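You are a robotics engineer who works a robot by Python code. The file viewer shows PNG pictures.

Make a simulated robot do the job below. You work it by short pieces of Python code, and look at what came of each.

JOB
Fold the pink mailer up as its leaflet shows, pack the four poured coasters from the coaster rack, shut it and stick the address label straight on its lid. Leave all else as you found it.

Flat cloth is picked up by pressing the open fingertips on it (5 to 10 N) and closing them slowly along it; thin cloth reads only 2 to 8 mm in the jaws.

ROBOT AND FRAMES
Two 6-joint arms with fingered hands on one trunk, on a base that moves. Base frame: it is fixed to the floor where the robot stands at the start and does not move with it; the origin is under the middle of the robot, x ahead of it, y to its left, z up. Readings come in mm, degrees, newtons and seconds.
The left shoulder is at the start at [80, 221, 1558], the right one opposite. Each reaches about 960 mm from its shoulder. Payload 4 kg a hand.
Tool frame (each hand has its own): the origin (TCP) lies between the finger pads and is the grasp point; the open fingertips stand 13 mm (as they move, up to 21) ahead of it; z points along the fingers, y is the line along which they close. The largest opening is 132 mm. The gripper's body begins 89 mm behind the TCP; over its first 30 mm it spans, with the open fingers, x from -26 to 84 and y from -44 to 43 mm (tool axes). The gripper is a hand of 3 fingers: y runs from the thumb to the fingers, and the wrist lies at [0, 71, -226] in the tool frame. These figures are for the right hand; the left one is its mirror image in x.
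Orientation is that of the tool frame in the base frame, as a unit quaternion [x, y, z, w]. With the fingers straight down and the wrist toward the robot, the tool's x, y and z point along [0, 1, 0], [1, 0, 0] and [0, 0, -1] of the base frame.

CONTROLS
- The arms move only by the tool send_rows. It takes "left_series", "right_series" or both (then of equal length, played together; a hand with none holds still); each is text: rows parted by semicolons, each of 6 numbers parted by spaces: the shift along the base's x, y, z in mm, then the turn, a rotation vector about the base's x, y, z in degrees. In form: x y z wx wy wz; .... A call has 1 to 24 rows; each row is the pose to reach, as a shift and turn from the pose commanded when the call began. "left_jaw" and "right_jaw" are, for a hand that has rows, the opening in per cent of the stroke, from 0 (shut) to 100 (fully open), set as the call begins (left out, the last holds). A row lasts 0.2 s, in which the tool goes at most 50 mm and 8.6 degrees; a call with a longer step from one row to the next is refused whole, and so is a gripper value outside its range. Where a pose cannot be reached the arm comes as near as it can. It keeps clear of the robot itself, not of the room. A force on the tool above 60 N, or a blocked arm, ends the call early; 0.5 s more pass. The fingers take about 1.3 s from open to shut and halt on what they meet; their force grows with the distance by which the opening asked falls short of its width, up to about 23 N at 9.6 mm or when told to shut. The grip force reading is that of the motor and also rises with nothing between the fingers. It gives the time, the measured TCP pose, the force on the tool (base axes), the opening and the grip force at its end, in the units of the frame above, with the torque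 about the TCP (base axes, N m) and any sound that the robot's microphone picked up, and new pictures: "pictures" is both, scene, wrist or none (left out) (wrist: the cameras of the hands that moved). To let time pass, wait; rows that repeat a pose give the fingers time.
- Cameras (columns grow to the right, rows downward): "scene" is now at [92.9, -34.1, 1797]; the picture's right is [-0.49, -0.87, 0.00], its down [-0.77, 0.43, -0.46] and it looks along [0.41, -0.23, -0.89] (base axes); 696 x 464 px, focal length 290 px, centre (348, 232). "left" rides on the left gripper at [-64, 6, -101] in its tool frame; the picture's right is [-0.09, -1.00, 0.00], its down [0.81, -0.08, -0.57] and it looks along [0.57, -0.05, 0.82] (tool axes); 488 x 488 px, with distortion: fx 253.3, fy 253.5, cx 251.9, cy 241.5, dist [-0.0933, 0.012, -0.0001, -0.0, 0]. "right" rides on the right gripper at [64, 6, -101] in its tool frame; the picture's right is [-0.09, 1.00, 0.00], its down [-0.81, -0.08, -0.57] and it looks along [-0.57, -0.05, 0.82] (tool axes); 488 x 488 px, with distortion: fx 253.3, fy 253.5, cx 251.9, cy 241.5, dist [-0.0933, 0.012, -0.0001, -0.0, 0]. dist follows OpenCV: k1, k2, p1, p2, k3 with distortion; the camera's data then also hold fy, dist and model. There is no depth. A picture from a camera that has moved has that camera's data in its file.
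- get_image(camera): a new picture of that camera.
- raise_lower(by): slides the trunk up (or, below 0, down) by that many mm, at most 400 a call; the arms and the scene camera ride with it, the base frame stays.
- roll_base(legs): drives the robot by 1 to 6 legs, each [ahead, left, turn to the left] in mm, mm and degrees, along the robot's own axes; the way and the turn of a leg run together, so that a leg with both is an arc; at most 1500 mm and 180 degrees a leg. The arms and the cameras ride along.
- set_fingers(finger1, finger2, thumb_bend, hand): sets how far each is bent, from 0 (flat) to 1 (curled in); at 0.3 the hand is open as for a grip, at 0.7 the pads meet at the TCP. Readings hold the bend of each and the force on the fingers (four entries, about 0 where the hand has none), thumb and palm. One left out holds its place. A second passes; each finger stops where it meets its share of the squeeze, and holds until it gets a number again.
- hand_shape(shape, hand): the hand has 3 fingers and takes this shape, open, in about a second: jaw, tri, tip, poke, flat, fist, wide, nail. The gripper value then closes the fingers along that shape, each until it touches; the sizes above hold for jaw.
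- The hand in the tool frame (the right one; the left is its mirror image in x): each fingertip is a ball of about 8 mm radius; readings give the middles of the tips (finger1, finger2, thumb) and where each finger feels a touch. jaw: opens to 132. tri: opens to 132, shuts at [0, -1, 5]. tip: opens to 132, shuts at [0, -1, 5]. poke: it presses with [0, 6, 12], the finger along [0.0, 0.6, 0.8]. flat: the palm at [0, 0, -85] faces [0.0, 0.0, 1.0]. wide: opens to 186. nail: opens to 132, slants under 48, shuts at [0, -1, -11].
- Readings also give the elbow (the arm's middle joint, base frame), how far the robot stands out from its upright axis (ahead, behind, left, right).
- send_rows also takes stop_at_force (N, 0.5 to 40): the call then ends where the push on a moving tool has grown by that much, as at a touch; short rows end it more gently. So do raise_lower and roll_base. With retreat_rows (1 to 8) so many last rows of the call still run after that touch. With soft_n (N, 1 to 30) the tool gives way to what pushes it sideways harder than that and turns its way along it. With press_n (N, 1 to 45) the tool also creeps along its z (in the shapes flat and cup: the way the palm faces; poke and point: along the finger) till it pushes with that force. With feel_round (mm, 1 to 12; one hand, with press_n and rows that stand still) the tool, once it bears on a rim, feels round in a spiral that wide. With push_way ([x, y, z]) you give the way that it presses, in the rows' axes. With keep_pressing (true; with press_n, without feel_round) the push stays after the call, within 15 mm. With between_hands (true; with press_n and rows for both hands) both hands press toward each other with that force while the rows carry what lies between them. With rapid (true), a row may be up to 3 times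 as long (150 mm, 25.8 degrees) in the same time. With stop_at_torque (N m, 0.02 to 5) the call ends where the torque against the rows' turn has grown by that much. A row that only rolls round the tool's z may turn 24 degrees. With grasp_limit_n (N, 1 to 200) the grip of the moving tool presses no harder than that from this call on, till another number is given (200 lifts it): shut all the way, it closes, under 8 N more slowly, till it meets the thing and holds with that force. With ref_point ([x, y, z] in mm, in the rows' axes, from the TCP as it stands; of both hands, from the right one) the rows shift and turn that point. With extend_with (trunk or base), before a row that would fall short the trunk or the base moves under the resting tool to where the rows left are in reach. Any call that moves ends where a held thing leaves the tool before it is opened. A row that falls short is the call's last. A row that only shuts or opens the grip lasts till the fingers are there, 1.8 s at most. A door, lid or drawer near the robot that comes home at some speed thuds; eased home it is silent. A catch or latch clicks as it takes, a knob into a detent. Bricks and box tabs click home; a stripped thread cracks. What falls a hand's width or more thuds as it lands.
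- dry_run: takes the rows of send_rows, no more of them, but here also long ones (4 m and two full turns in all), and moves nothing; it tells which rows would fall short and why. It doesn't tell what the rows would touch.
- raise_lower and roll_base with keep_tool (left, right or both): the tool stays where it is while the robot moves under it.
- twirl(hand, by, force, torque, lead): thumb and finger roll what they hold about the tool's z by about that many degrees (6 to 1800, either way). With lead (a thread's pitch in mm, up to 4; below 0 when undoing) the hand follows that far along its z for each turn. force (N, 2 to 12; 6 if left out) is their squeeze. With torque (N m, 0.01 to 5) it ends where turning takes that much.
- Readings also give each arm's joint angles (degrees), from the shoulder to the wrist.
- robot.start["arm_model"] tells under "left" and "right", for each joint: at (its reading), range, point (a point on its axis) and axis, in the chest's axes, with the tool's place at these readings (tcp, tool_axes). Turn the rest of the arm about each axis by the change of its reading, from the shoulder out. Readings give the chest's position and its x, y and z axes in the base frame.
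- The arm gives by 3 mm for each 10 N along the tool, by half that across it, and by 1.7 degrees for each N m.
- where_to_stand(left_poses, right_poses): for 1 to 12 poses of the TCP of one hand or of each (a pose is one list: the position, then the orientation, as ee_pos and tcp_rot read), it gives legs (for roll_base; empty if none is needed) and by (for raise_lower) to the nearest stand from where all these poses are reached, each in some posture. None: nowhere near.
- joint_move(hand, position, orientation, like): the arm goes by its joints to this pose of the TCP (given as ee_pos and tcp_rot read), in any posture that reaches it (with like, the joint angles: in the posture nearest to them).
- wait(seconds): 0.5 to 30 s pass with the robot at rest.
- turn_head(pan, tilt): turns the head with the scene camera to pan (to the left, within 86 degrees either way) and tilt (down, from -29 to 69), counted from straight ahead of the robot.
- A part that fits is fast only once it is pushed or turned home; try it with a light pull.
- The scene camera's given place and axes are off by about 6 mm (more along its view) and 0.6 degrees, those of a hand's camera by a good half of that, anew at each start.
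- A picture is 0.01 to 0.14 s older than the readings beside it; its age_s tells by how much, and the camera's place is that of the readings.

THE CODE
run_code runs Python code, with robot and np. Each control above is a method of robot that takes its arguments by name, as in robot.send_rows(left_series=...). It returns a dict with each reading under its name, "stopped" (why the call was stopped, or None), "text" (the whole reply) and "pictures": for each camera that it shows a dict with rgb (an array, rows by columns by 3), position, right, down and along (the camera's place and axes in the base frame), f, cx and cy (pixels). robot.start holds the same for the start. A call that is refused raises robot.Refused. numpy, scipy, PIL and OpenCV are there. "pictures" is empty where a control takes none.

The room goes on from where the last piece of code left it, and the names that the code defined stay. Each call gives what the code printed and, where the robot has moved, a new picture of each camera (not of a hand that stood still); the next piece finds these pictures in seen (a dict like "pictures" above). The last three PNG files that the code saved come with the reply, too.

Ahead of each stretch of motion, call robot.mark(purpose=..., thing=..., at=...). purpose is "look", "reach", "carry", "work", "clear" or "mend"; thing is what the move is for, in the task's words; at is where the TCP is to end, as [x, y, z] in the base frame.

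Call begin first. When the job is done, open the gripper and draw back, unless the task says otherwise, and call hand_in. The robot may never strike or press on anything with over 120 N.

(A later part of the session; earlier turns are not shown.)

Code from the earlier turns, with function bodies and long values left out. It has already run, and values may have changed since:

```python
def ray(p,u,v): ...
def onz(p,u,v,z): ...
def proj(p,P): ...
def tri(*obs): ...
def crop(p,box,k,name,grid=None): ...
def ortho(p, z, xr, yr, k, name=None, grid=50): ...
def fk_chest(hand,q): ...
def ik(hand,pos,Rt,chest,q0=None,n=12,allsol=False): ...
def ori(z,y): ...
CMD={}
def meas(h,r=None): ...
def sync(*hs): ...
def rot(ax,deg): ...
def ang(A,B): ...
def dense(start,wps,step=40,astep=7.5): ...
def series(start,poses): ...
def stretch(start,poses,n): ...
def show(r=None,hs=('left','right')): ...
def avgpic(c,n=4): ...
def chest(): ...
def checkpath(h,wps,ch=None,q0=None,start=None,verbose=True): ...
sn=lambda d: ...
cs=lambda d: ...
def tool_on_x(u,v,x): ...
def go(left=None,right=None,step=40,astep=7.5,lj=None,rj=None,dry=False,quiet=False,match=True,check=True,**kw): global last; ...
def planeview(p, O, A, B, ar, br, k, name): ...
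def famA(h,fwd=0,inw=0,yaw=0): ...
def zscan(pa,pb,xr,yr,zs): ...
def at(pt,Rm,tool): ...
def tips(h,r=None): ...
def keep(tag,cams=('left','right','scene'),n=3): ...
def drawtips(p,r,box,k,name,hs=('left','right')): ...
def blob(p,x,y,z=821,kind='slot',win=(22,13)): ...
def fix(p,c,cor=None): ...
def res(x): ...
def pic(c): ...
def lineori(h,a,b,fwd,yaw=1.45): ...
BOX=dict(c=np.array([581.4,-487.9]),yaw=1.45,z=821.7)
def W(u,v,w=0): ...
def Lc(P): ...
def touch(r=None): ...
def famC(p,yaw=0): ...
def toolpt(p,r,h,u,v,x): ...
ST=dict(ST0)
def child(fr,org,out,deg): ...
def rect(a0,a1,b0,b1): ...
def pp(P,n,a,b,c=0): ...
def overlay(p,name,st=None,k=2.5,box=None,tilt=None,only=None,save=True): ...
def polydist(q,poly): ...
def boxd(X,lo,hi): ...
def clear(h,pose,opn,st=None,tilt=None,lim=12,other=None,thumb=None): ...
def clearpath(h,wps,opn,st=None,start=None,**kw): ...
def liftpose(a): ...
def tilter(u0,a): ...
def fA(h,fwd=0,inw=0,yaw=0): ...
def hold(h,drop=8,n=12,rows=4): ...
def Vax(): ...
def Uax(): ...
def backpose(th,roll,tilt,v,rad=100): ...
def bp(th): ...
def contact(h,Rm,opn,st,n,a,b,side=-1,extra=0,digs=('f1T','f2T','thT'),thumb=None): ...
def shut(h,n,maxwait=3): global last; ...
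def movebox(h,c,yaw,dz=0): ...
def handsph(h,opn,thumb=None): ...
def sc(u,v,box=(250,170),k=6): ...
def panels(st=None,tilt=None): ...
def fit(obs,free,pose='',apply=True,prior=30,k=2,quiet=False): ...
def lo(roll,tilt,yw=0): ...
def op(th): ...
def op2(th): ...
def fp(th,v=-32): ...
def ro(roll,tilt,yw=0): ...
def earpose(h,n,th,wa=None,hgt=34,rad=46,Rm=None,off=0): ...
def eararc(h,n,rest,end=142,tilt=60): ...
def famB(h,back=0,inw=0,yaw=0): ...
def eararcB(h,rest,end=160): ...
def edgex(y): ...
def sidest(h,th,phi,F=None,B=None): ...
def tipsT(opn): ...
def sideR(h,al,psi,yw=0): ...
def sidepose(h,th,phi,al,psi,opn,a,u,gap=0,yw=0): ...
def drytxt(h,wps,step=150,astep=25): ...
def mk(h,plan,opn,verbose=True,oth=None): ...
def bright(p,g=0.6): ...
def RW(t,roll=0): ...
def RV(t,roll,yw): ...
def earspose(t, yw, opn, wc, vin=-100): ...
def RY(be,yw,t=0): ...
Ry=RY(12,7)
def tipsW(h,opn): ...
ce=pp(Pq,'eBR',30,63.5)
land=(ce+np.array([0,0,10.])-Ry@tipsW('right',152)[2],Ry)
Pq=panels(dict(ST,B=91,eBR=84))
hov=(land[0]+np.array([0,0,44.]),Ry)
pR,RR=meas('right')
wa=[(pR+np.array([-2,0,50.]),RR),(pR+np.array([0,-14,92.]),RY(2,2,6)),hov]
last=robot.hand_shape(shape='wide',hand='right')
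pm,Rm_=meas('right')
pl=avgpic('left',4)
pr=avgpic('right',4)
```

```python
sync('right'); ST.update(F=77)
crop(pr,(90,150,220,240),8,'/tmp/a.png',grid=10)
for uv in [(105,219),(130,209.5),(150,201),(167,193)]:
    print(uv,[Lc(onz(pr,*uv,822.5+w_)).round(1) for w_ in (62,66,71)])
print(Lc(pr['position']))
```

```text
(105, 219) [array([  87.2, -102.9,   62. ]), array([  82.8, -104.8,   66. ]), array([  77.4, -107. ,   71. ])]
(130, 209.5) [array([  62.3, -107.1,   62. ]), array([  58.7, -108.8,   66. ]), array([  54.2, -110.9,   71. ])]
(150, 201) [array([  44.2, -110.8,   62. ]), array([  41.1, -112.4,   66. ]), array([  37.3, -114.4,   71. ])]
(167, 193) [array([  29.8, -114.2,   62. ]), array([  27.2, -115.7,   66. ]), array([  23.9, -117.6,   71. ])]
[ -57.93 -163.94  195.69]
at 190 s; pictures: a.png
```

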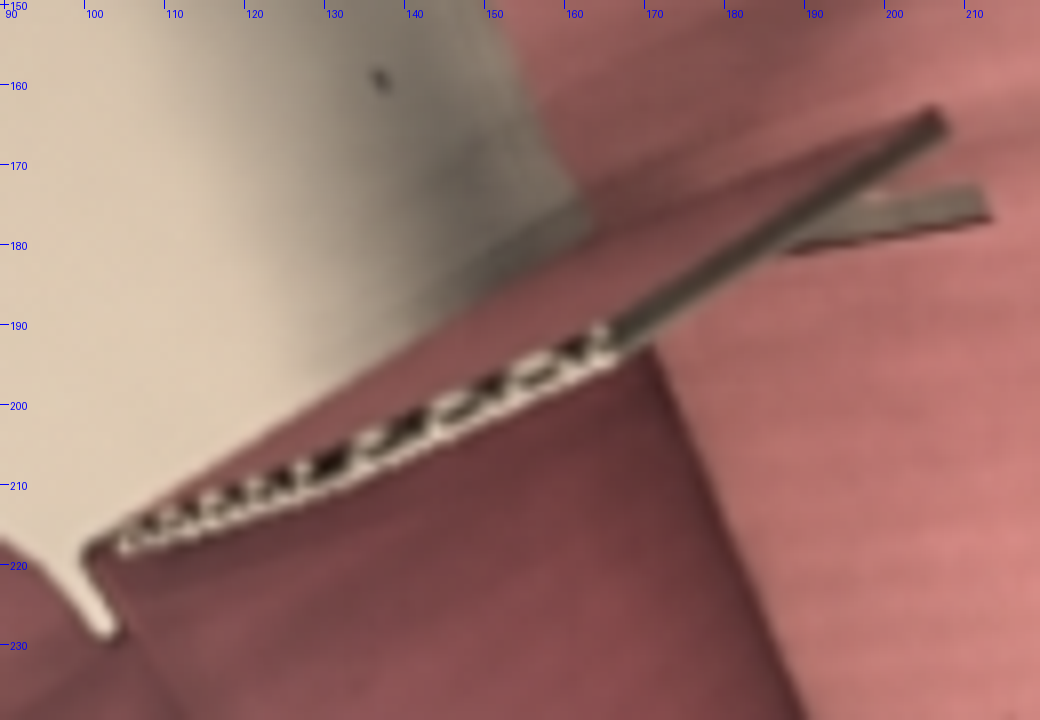

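```python
Tt=np.array([0,-82.7,0.3])
land=(W(61,-109.5,69+9)-Ry@Tt,Ry)
robot.mark(purpose='reach',thing='front wall and back right ear of the mailer',at=[float(x) for x in land[0]])
go(right=[(land[0]+np.array([0,0,12.]),Ry,10)],rj=79.5)
pm,Rm_=meas('right'); Tt=((tips('right')-pm)@Rm_)[2]; print(Tt,[Lc(q) for q in tips('right')])
err=W(61,-109.5,0)-tips('right')[2]; err[2]=0; print('err',err)
p_=CMD['right'][0]+err
go(right=[(p_+np.array([0,0,-5.]),Ry,3),(p_+np.array([0,0,-17.]),Ry,2.5)],stop_at_force=2)
print([Lc(q) for q in tips('right')]); touch()
pr=avgpic('right',3); overlay(pr,'/tmp/ovr.png',k=2)
```

```text
right pos [ 518.9 -592.3  895.9] z [0.2, -0.02, -0.98] y [-0.98, 0.08, -0.2] F [-0.4, -0.6, -0.5] open 152.4 grip 4.7 ff [0.1, 0.1, 0.0, 0.0, 0.0, 0.0] q [-23.0, -15.0, 0.0, 108.0, -30.0, -49.0, -142.0]
t 191.7 stopped None ["right joints allow a turn about the tool's z of: [100.0, -10.0]", 'stops so far: 2, the hardest at 67 N']
[  0.4 -79.6  -0.1] [array([ -99.3 , -102.65,   55.8 ]), array([-95.21, -78.07,  56.01]), array([  57.61, -109.76,   89.77])]
err [3.38 0.4  0.  ]
right pos [ 522.4 -591.5  880.5] z [0.21, -0.02, -0.98] y [-0.97, 0.08, -0.21] F [-0.8, 1.2, 1.6] open 147.4 grip 0.0 ff [0.0, 0.3, 0.0, 0.0, 1.2, 0.1] q [-23.0, -14.0, 0.0, 105.0, -31.0, -46.0, -140.0]
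t 193.9 stopped None ["right joints allow a turn about the tool's z of: [110.0, -10.0]", 'stops so far: 2, the hardest at 67 N']
[array([ -96.43, -100.29,   40.18]), array([-94.36, -77.37,  41.15]), array([  65.21, -108.8 ,   77.69])]
['left_touch: [[-16.5, 31.7, 15.7], -, [0.1, -20.1, 5.8]]', 'right_touch: [-, -, [-0.2, -79.3, 5.5]]']
at 194 s; pictures: scene, right, ovr.png
```

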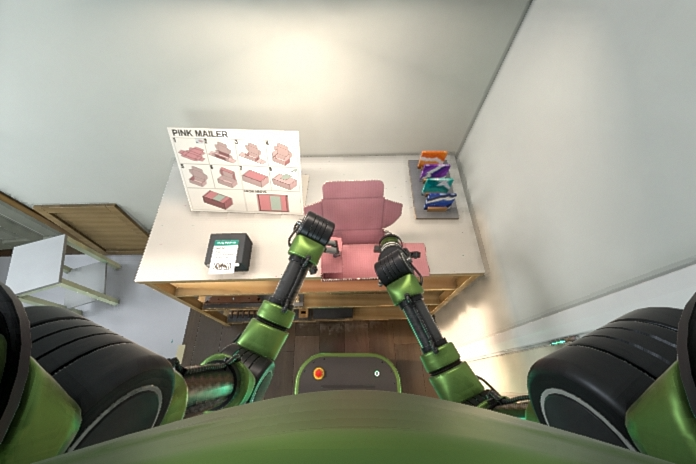

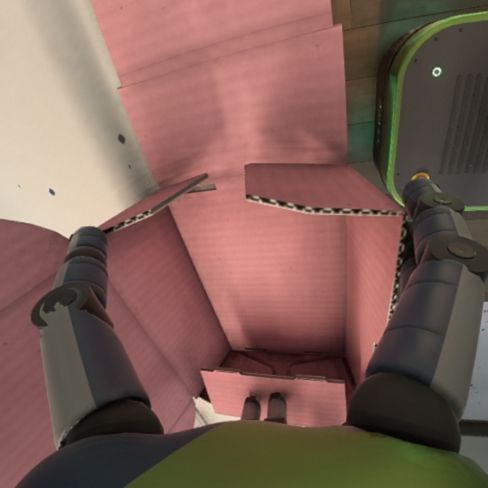

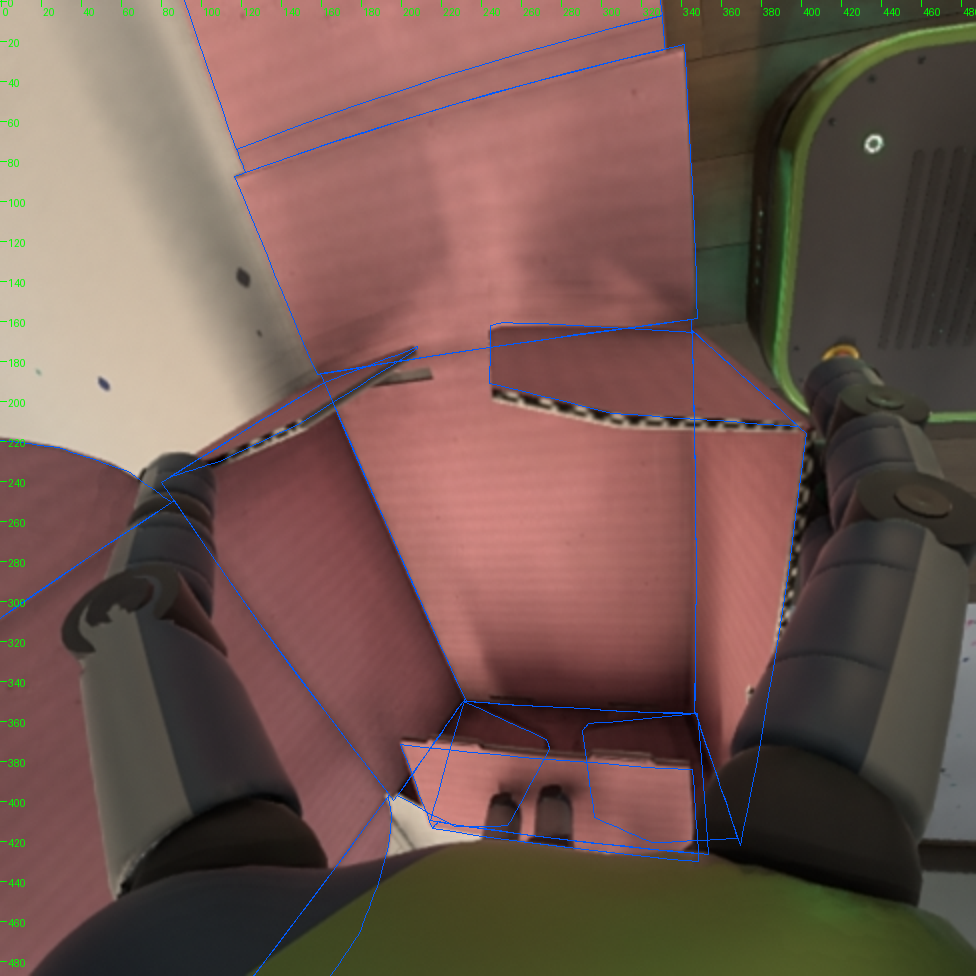

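```python
p_=CMD['right'][0]+np.array([0,0,5.])-Uax()*2.5
robot.mark(purpose='work',thing='front and back walls of the mailer',at=[float(x) for x in p_])
go(right=[(p_,Ry,5),(p_,Ry),(p_,Ry),(p_,Ry),(p_,Ry)],rj=55,grasp_limit_n=7.5)
print([Lc(q) for q in tips('right')]); touch(); show()
ST.update(B=85,F=87)
pr=avgpic('right',3); overlay(pr,'/tmp/ovr.png',k=2); pl=avgpic('left',3); overlay(pl,'/tmp/ovl.png',k=2)
```

```text
right pos [ 520.  -591.3  885.7] z [0.2, -0.02, -0.98] y [-0.98, 0.08, -0.2] F [-0.9, -0.6, -0.9] open 110.6 grip 7.1 ff [0.7, 0.0, 0.0, 0.1, 0.0, 0.0] q [-23.0, -14.0, 0.0, 106.0, -30.0, -47.0, -140.0]
t 195.8 stopped stopped in row 6 (right hand): the held thing left the tool; the commanded pose is now the measured one ["right joints allow a turn about the tool's z of: [110.0, -10.0]", 'stops so far: 2, the hardest at 67 N', 'stopped in row 6 (right hand): the held thing left the tool; the commanded pose is now the measured one']
Traceback (most recent call last):
  File "code113", line 4, in <module>
    go(right=[(p_,Ry,5),(p_,Ry),(p_,Ry),(p_,Ry),(p_,Ry)],rj=55,grasp_limit_n=7.5)
    ~~^^^^^^^^^^^^^^^^^^^^^^^^^^^^^^^^^^^^^^^^^^^^^^^^^^^^^^^^^^^^^^^^^^^^^^^^^^^
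  File "code8", line 27, in go
    show(hs=list(P)); raise RuntimeError('stopped: '+str(last['stopped']))
                      ^^^^^^^^^^^^^^^^^^^^^^^^^^^^^^^^^^^^^^^^^^^^^^^^^^^^
RuntimeError: stopped: stopped in row 6 (right hand): the held thing left the tool; the commanded pose is now the measured one
at 196 s; pictures: scene, right
```

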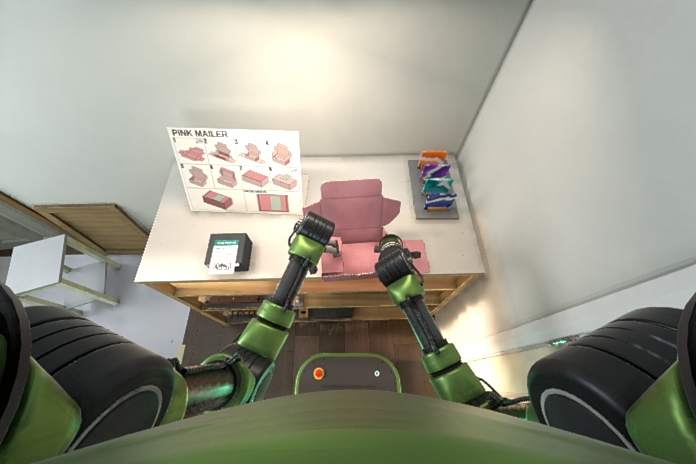

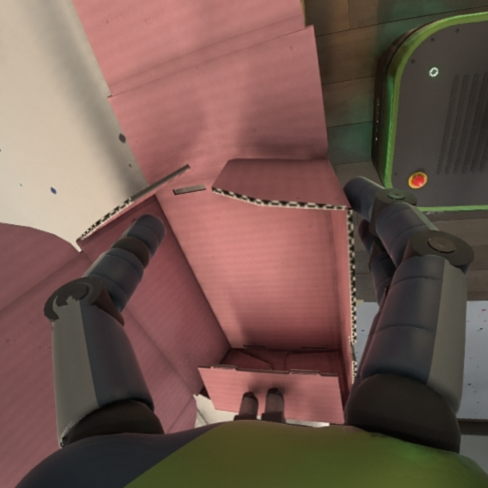

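```python
sync('right'); last=robot.wait(seconds=0.5); show(); touch()
pm,Rm_=meas('right'); print((tips('right')-pm)@Rm_, [Lc(q) for q in tips('right')], last['right_bend'])
ST.update(B=70,F=77)
pr=avgpic('right',4); overlay(pr,'/tmp/ovr.png',k=2); pl=avgpic('left',4); overlay(pl,'/tmp/ovl.png',k=2); psn=avgpic('scene',3); overlay(psn,'/tmp/ovs.png',k=6,box=(250,170,450,320))
```

```text
left pos [ 534.1 -400.9  895.7] z [0.2, -0.32, -0.92] y [0.04, -0.94, 0.34] F [1.3, 0.1, 1.3] open 39.4 grip 0.5 ff [1.9, 0.0, 0.1, 0.0, 0.9, 0.0] q [-22.0, -1.0, 0.0, 99.0, -22.0, -98.0, -63.0]
right pos [ 519.7 -591.3  885.9] z [0.2, -0.02, -0.98] y [-0.98, 0.08, -0.2] F [-0.7, -0.4, 0.5] open 101.3 grip 0.1 ff [0.1, 0.0, 0.0, 0.0, 0.1, 0.0] q [-23.0, -14.0, 0.0, 106.0, -30.0, -47.0, -140.0]
t 196.4 stopped None ['stops so far: 2, the hardest at 67 N']
['left_touch: [[-16.0, 29.3, 15.3], -, [-0.4, -20.5, 6.9]]']
[[ 11.9  54.4   6.1]
 [-11.4  61.6   5.8]
 [  0.7 -53.1   5.5]] [array([ -71.89, -104.09,   46.42]), array([-76.08, -80.09,  45.19]), array([  33.84, -105.86,   68.79])] [0.42, 0.37, 0.41]
at 197 s; pictures: scene, right, ovr.png, ovl.png, ovs.png
```

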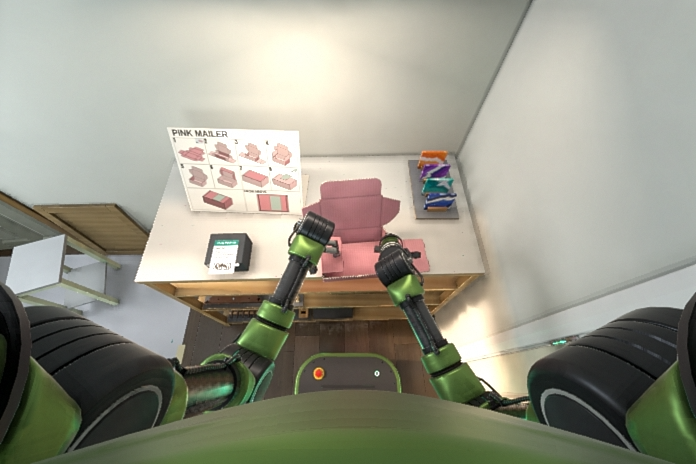

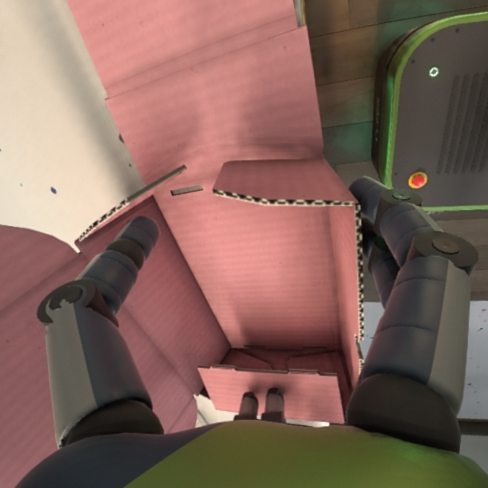

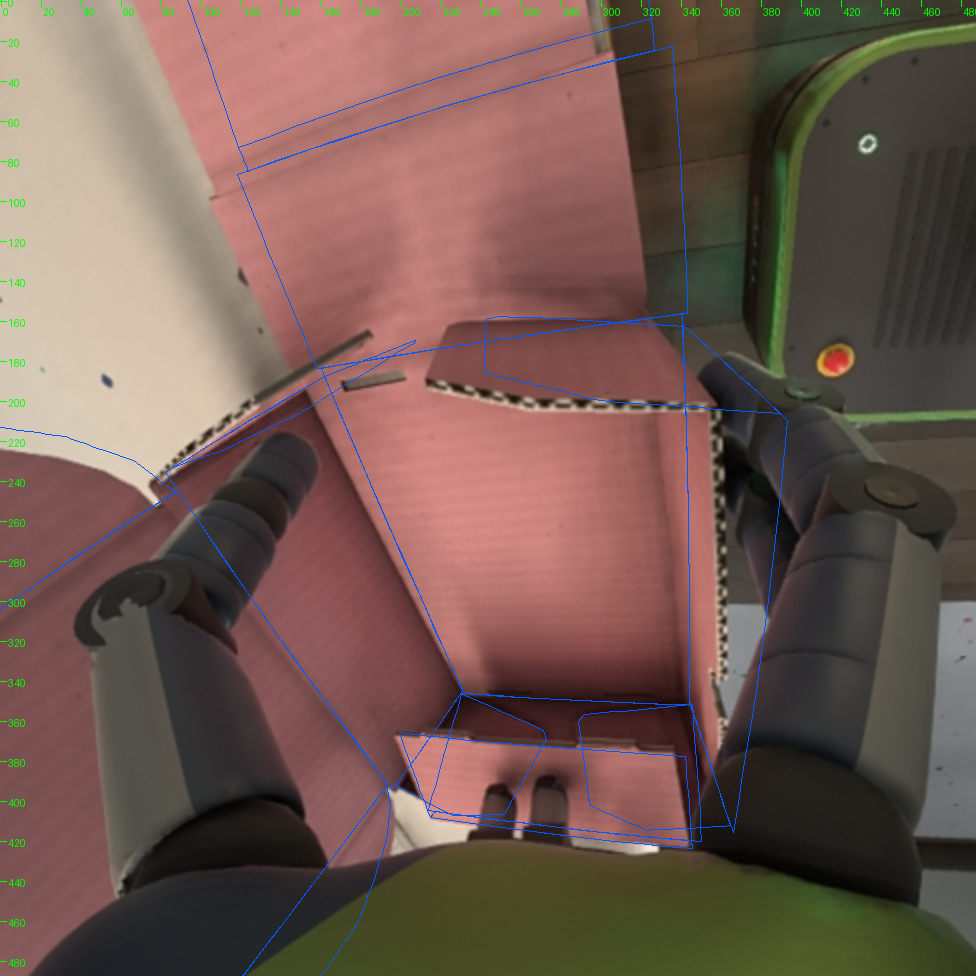

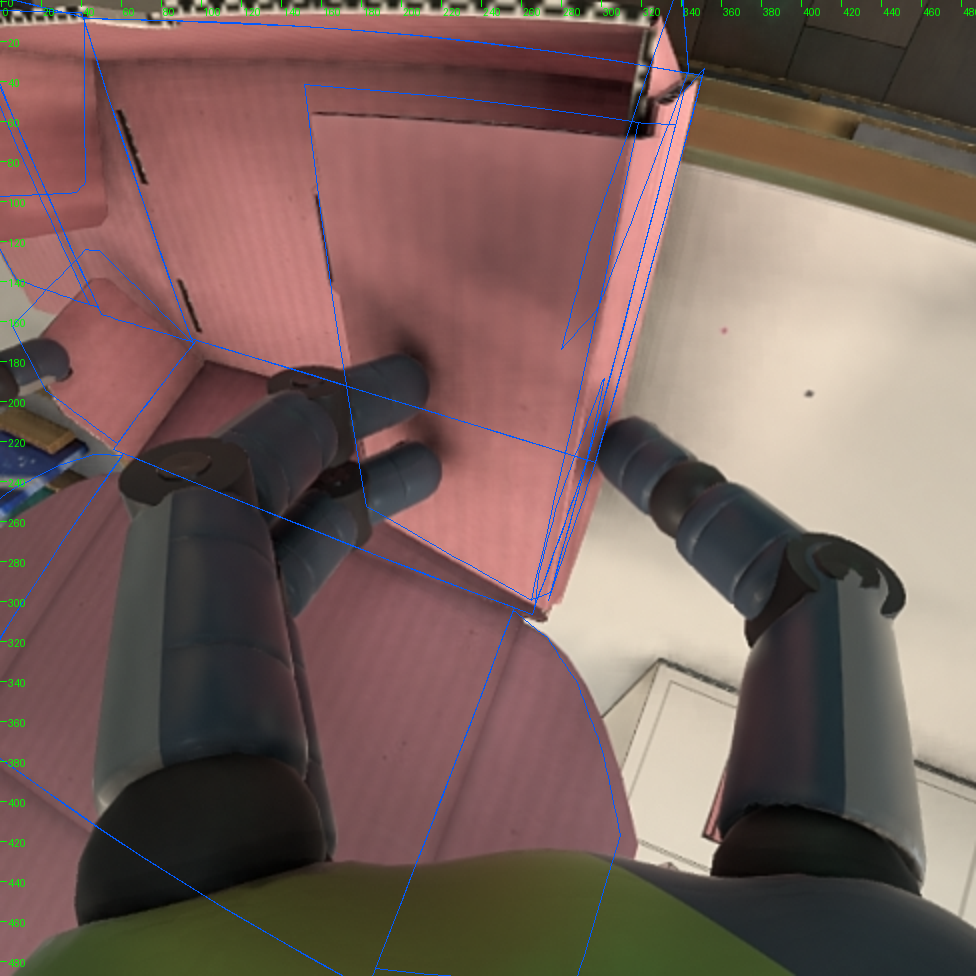

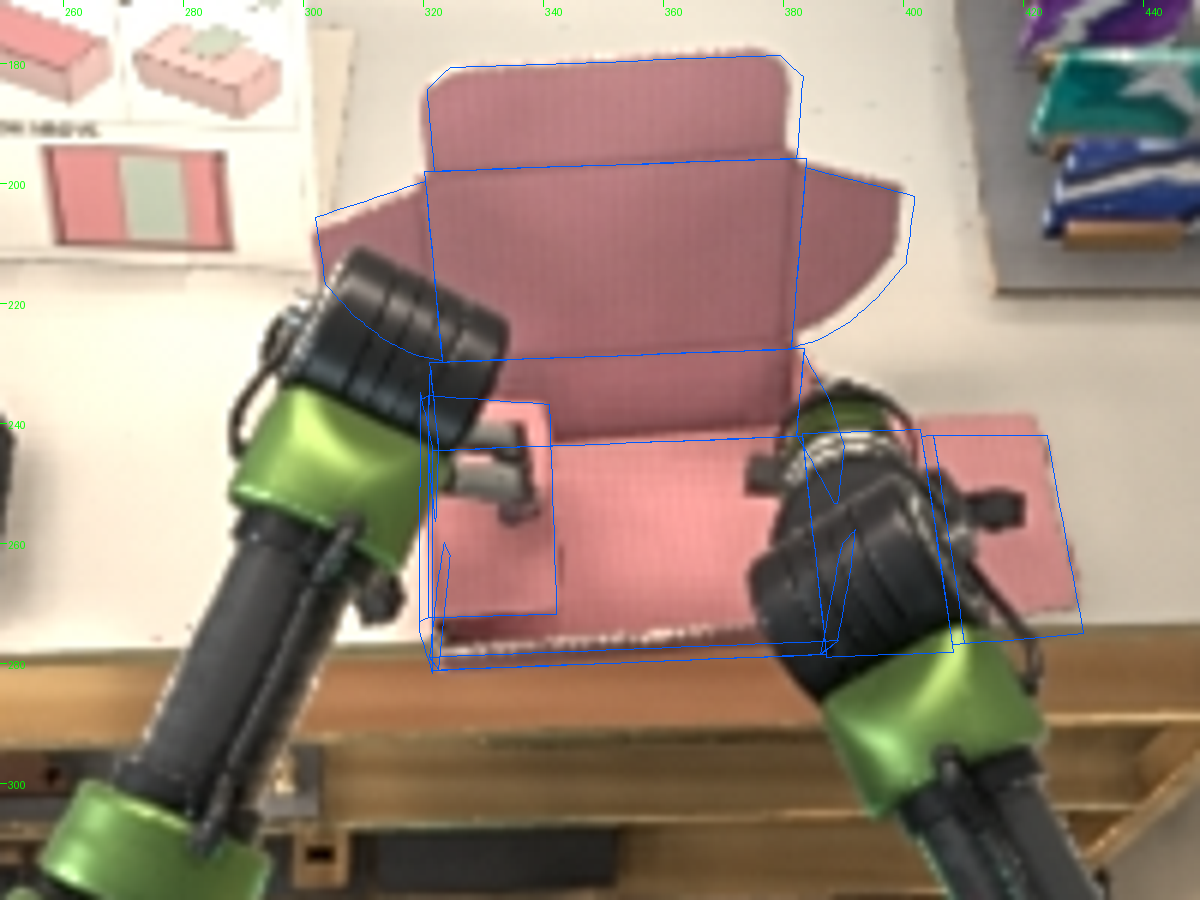

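```python
def fitpose(pairs,apply=True):
    A=np.array([p_[0] for p_ in pairs],float); Bp=np.array([p_[1][:2] for p_ in pairs],float)
    ca,cb=A.mean(0),Bp.mean(0); H=(A-ca).T@(Bp-cb)
    th=np.degrees(np.arctan2(H[0,1]-H[1,0],H[0,0]+H[1,1]))
    M=np.array([[cs(th),-sn(th)],[sn(th),cs(th)]]); c_=cb-M@ca
    print('pose',c_.round(1),round(th,2),'res',((A@M.T+c_)-Bp).round(1).tolist())
    if apply: BOX.update(c=c_,yaw=th)
z0=822.5
fitpose([((68,-177),onz(pr,105.5,99.3,z0)),((-68,-177),onz(pr,305.5,26,z0)),((47,-102),onz(pr,171.3,193,z0)),((20,-102),onz(pr,202.3,188.3,z0)),((66.3,104),onz(pr,231,347,z0)),((-66.3,104),onz(pr,343,351,z0))])
crop(pr,(65,150,205,260),7,'/tmp/a.png',grid=10)
for uv in [(80,238),(104,217),(127,202)]:
    print(uv,[Lc(onz(pr,*uv,822.5+w_)).round(1) for w_ in (62,67,72)])
ST.update(F=82,eBR=71); overlay(pr,'/tmp/ovr.png',k=2); overlay(pl,'/tmp/ovl.png',k=2)
```

```text
pose [ 541.3 -489.6] 4.85 res [[1.1, 1.1], [-0.1, 1.0], [-1.5, 0.8], [-1.2, -0.3], [0.6, 0.0], [1.1, -2.7]]
(80, 238) [array([  84.2, -107.4,   62. ]), array([  76.7, -109.9,   67. ]), array([  69.3, -112.5,   72. ])]
(104, 217) [array([  54.1, -118.3,   62. ]), array([  48.2, -120.3,   67. ]), array([  42.2, -122.3,   72. ])]
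(127, 202) [array([  32.7, -124.2,   62. ]), array([  27.8, -125.9,   67. ]), array([  22.9, -127.6,   72. ])]
at 197 s; pictures: a.png, ovr.png, ovl.png
```

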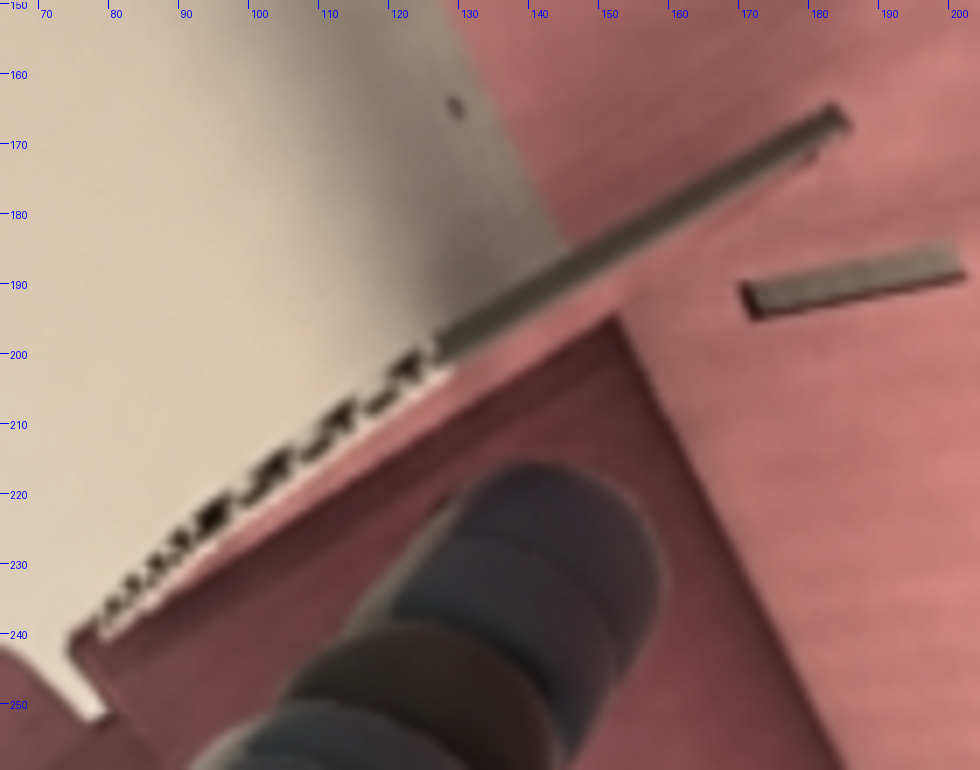

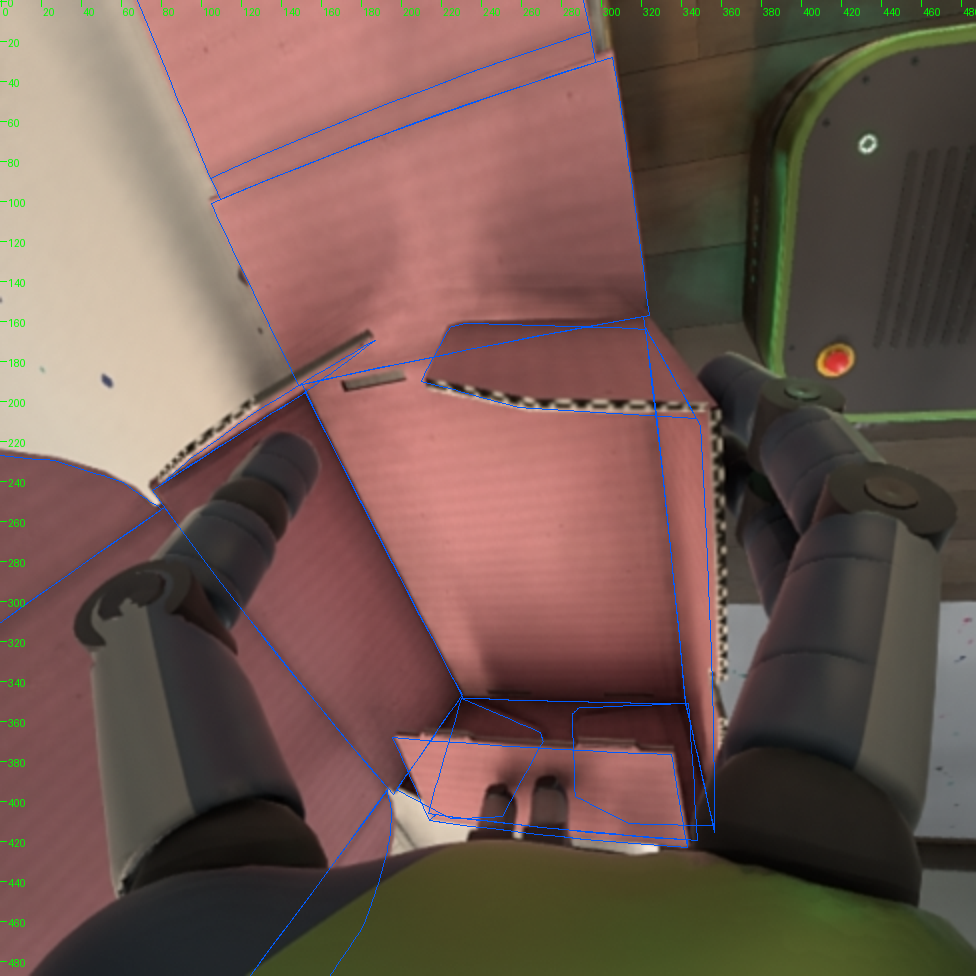

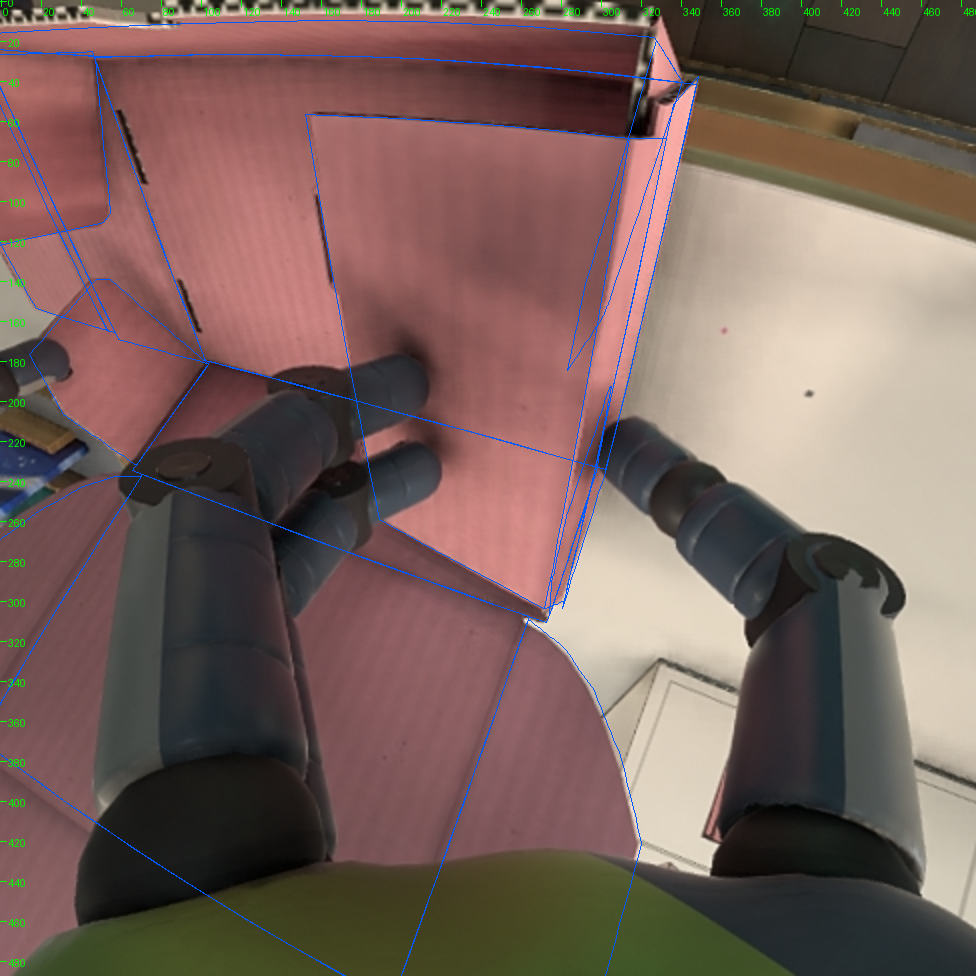

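```python
h0=onz(pr,80,238,822.5+62); k0=onz(pr,96,223,822.5+71.3); print(Lc(h0),Lc(k0))
aim=h0+(k0-h0)*0.68; print('aim',Lc(aim))
Ry=RY(9,9); Tt=np.array([0,-83.7,-2.6])
land=(aim+np.array([0,0,8.7])-Ry@Tt,Ry); print(Lc(land[0]))
robot.mark(purpose='mend',thing='front wall and back right ear of the mailer',at=[float(x) for x in land[0]])
p_=CMD['right'][0]
go(right=[(p_+np.array([0,0,20.])-Uax()*4,CMD['right'][1],20)],rj=56,grasp_limit_n=200)
go(right=[(land[0]+np.array([0,0,9.]),Ry,4)],rj=79.5)
last=robot.wait(seconds=0.5)
err=aim-tips('right')[2]; print('err',err,[Lc(q) for q in tips('right')]); err[2]=0
p_=CMD['right'][0]+err
pr=avgpic('right',3); crop(pr,(40,140,220,300),5,'/tmp/a.png',grid=10); print(proj(pr,h0),proj(pr,k0))
```

```text
[  84.2  -107.42   62.  ] [  50.96 -119.52   71.3 ]
aim [  61.6  -115.65   68.32]
[ -19.65 -102.78   61.36]
right pos [ 514.8 -591.9  905.4] z [0.2, -0.02, -0.98] y [-0.98, 0.08, -0.2] F [-0.2, -0.6, 0.1] open 103.8 grip 0.0 ff [0.0, 0.2, 0.1, 0.0, 0.0, 0.1] q [-23.0, -15.0, 0.0, 110.0, -29.0, -50.0, -142.0]
t 197.5 stopped None ["right joints allow a turn about the tool's z of: [100.0, -10.0]", 'stops so far: 2, the hardest at 67 N']
right pos [ 530.6 -594.4  892.4] z [0.16, -0.01, -0.99] y [-0.98, 0.08, -0.16] F [-1.0, -0.7, -0.4] open 147.9 grip 0.2 ff [0.1, 0.0, 0.0, 0.1, 0.0, 0.0] q [-21.0, -12.0, 0.0, 106.0, -25.0, -50.0, -146.0]
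t 199.1 stopped None ["right joints allow a turn about the tool's z of: [100.0, -10.0]", 'stops so far: 2, the hardest at 67 N']
err [  0.36   0.48 -15.4 ] [array([ -99.42, -102.44,   56.36]), array([-96.26, -78.33,  55.23]), array([  61.2 , -116.1 ,   83.73])]
[[ 95.61 237.45]] [[117.3  221.52]]
at 200 s; pictures: scene, right, a.png
```

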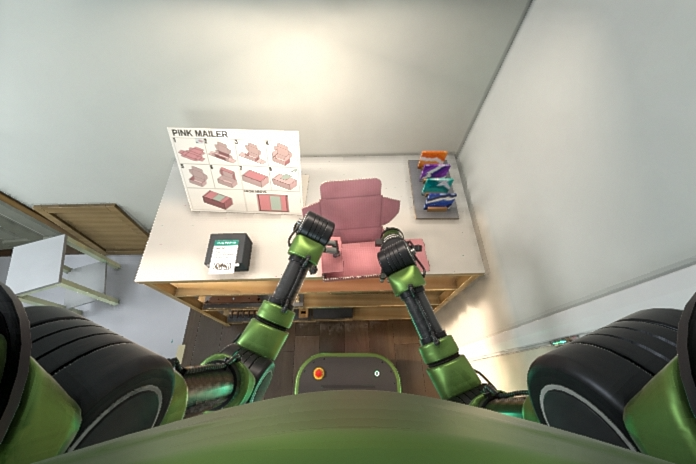

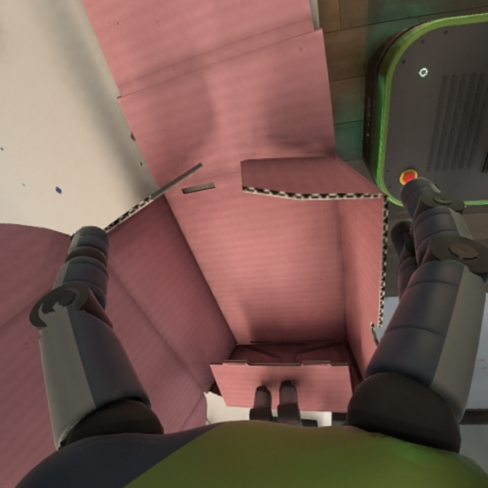

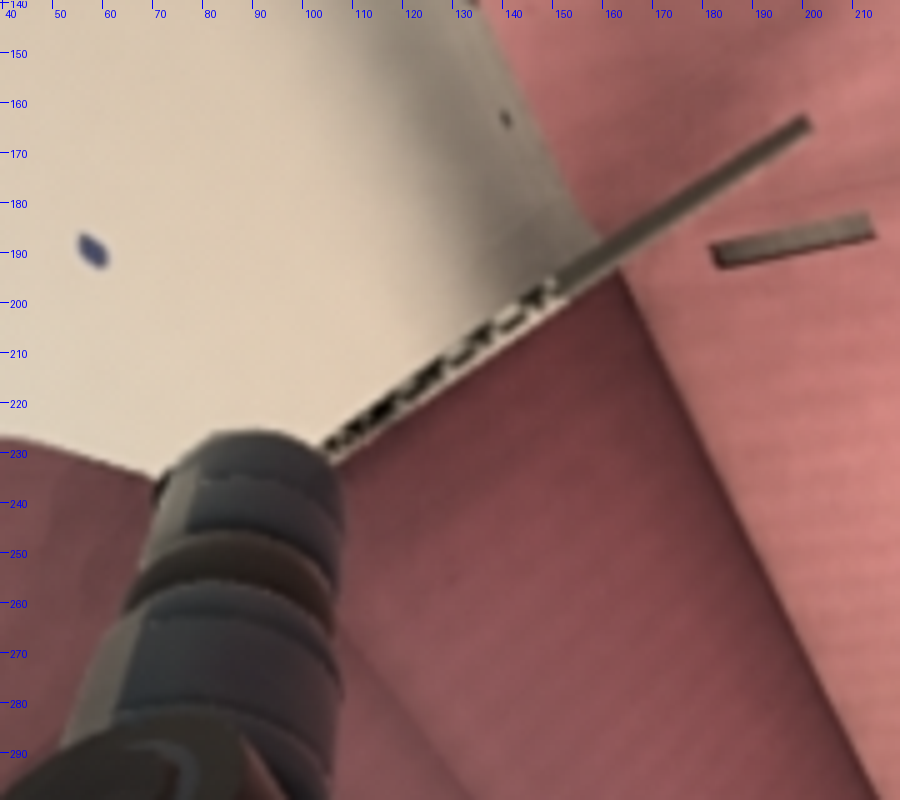

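```python
go(right=[(p_+np.array([0,0,-13.]),Ry,2.5)],stop_at_force=1.8)
print([Lc(q) for q in tips('right')]); touch()
tc=last['right_touch'][2]
if tc is not None and abs(tc[0])<2.0:
    p_=CMD['right'][0]
    tg=p_-Uax()*22+np.array([0,0,-3.])
    robot.mark(purpose='work',thing='back wall of the mailer',at=[float(x) for x in tg])
    pts=[(p_+np.array([0,0,-1.5]),Ry),(p_+np.array([0,0,-2.]),Ry)]+[(p_-Uax()*d_+np.array([0,0,-2-0.009*d_*d_]),Ry) for d_ in (2.5,5,7.5,10,12.5,15,17.5,20,22)]
    go(right=pts,press_n=6,keep_pressing=True,push_way=[0,0,-1])
    print([Lc(q) for q in tips('right')]); touch(); show()
    ST.update(B=88)
pr=avgpic('right',3); overlay(pr,'/tmp/ovr.png',k=2)
```

```text
right pos [ 532.4 -594.   883.9] z [0.17, -0.01, -0.99] y [-0.98, 0.08, -0.17] F [-0.1, -0.1, 1.2] open 148.8 grip 0.0 ff [0.0, 0.1, 0.0, 0.1, 1.7, 0.0] q [-21.0, -12.0, 0.0, 104.0, -26.0, -48.0, -145.0]
t 201.4 stopped stopped in row 6 (right hand): the force on the tool changed by as much as was asked; the commanded pose now lies on the row's line, as far along as the tool got ["right joints allow a turn about the tool's z of: [110.0, -10.0]", 'stops so far: 2, the hardest at 67 N', "stopped in row 6 (right hand): the force on the tool changed by as much as was asked; the commanded pose now lies on the row's line, as far along as the tool got"]
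[array([ -97.73, -102.18,   47.51]), array([-94.57, -78.07,  46.41]), array([  63.72, -116.4 ,   76.66])]
['left_touch: [[-15.0, 30.5, 15.5], -, [-0.4, -21.3, 6.3]]', 'right_touch: [-, -, [-0.4, -81.2, 5.5]]']
right pos [ 510.3 -596.9  880. ] z [0.16, -0.01, -0.99] y [-0.98, 0.07, -0.16] F [-0.9, -0.7, 4.8] open 145.9 grip 0.1 ff [0.0, 0.1, 0.0, 0.0, 5.0, 0.0] q [-22.0, -15.0, 0.0, 106.0, -27.0, -48.0, -144.0]
t 204.1 stopped None ["right joints allow a turn about the tool's z of: [110.0, -10.0]", 'stops so far: 2, the hardest at 67 N']
[array([-120.09, -103.89,   44.09]), array([-117.13,  -79.76,   42.91]), array([  40.47, -116.22,   71.19])]
['left_touch: [[-15.2, 28.7, 15.1], -, [0.1, -21.2, 7.6]]', 'right_touch: [-, -, [1.1, -80.8, 6.9]]']
left pos [ 533.8 -400.7  895.6] z [0.2, -0.32, -0.93] y [0.03, -0.94, 0.34] F [-0.5, 0.8, 1.7] open 39.2 grip 0.4 ff [1.1, 0.0, 0.0, 0.1, 1.4, 0.0] q [-22.0, -1.0, 0.0, 99.0, -22.0, -98.0, -64.0]
right pos [ 510.3 -596.9  880. ] z [0.16, -0.01, -0.99] y [-0.98, 0.07, -0.16] F [-0.9, -0.7, 4.8] open 145.9 grip 0.1 ff [0.0, 0.1, 0.0, 0.0, 5.0, 0.0] q [-22.0, -15.0, 0.0, 106.0, -27.0, -48.0, -144.0]
t 204.1 stopped None ["right joints allow a turn about the tool's z of: [110.0, -10.0]", 'stops so far: 2, the hardest at 67 N']
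at 204 s; pictures: scene, right, ovr.png
```

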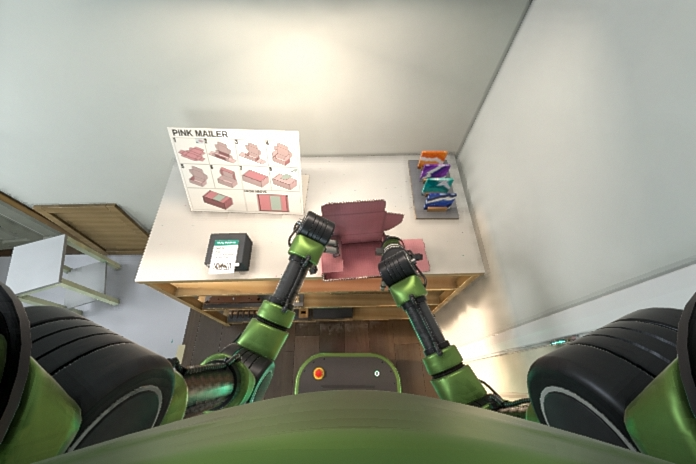

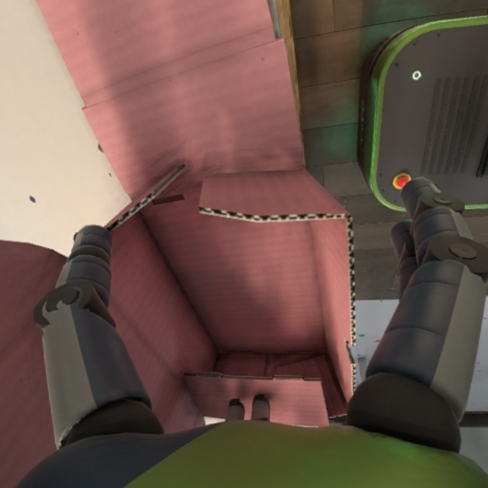

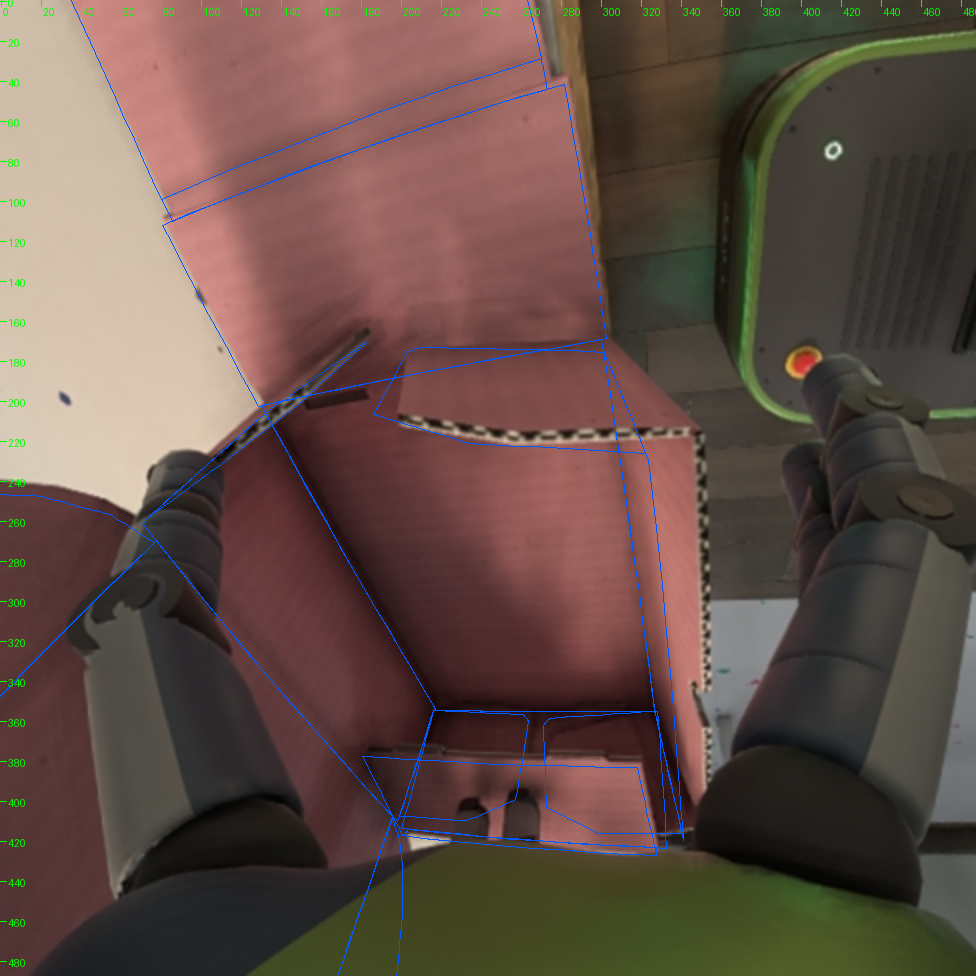

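```python
robot.mark(purpose='work',thing='front wall of the mailer',at=[float(x) for x in last['right_ee_pos']])
last=robot.set_fingers(finger1=0.46,finger2=0.485,hand='right')
show(); print([Lc(q) for q in tips('right')],last['right_bend']); touch()
ST.update(B=89,F=87)
pr=avgpic('right',3); overlay(bright(pr,0.7),'/tmp/ovr.png',k=2); pl=avgpic('left',3); overlay(bright(pl,0.7),'/tmp/ovl.png',k=2)
```

```text
left pos [ 534.  -400.7  895.6] z [0.2, -0.32, -0.93] y [0.03, -0.94, 0.34] F [0.6, 1.2, 0.5] open 39.2 grip 0.5 ff [1.1, 0.1, 0.1, 0.1, 1.1, 0.1] q [-22.0, -1.0, 0.0, 99.0, -22.0, -98.0, -64.0]
right pos [ 509.8 -596.9  879.6] z [0.16, -0.01, -0.99] y [-0.98, 0.07, -0.16] F [-2.5, 0.6, 3.4] open 117.7 grip 2.6 ff [0.0, 1.1, 0.1, 0.0, 4.2, 0.1] q [-22.0, -15.0, 0.0, 106.0, -27.0, -48.0, -144.0]
t 205.5 stopped None ['stops so far: 2, the hardest at 67 N']
[array([ -90.33, -108.2 ,   42.73]), array([-86.08, -84.87,  42.9 ]), array([  39.98, -116.18,   70.79])] [0.45, 0.44, 0.3]
['left_touch: [[-16.7, 28.9, 14.6], -, [0.6, -20.7, 7.1]]', 'right_touch: [-, [-13.1, 42.3, 5.7], [0.4, -81.5, 7.2]]']
at 206 s; pictures: scene, right, ovr.png, ovl.png
```

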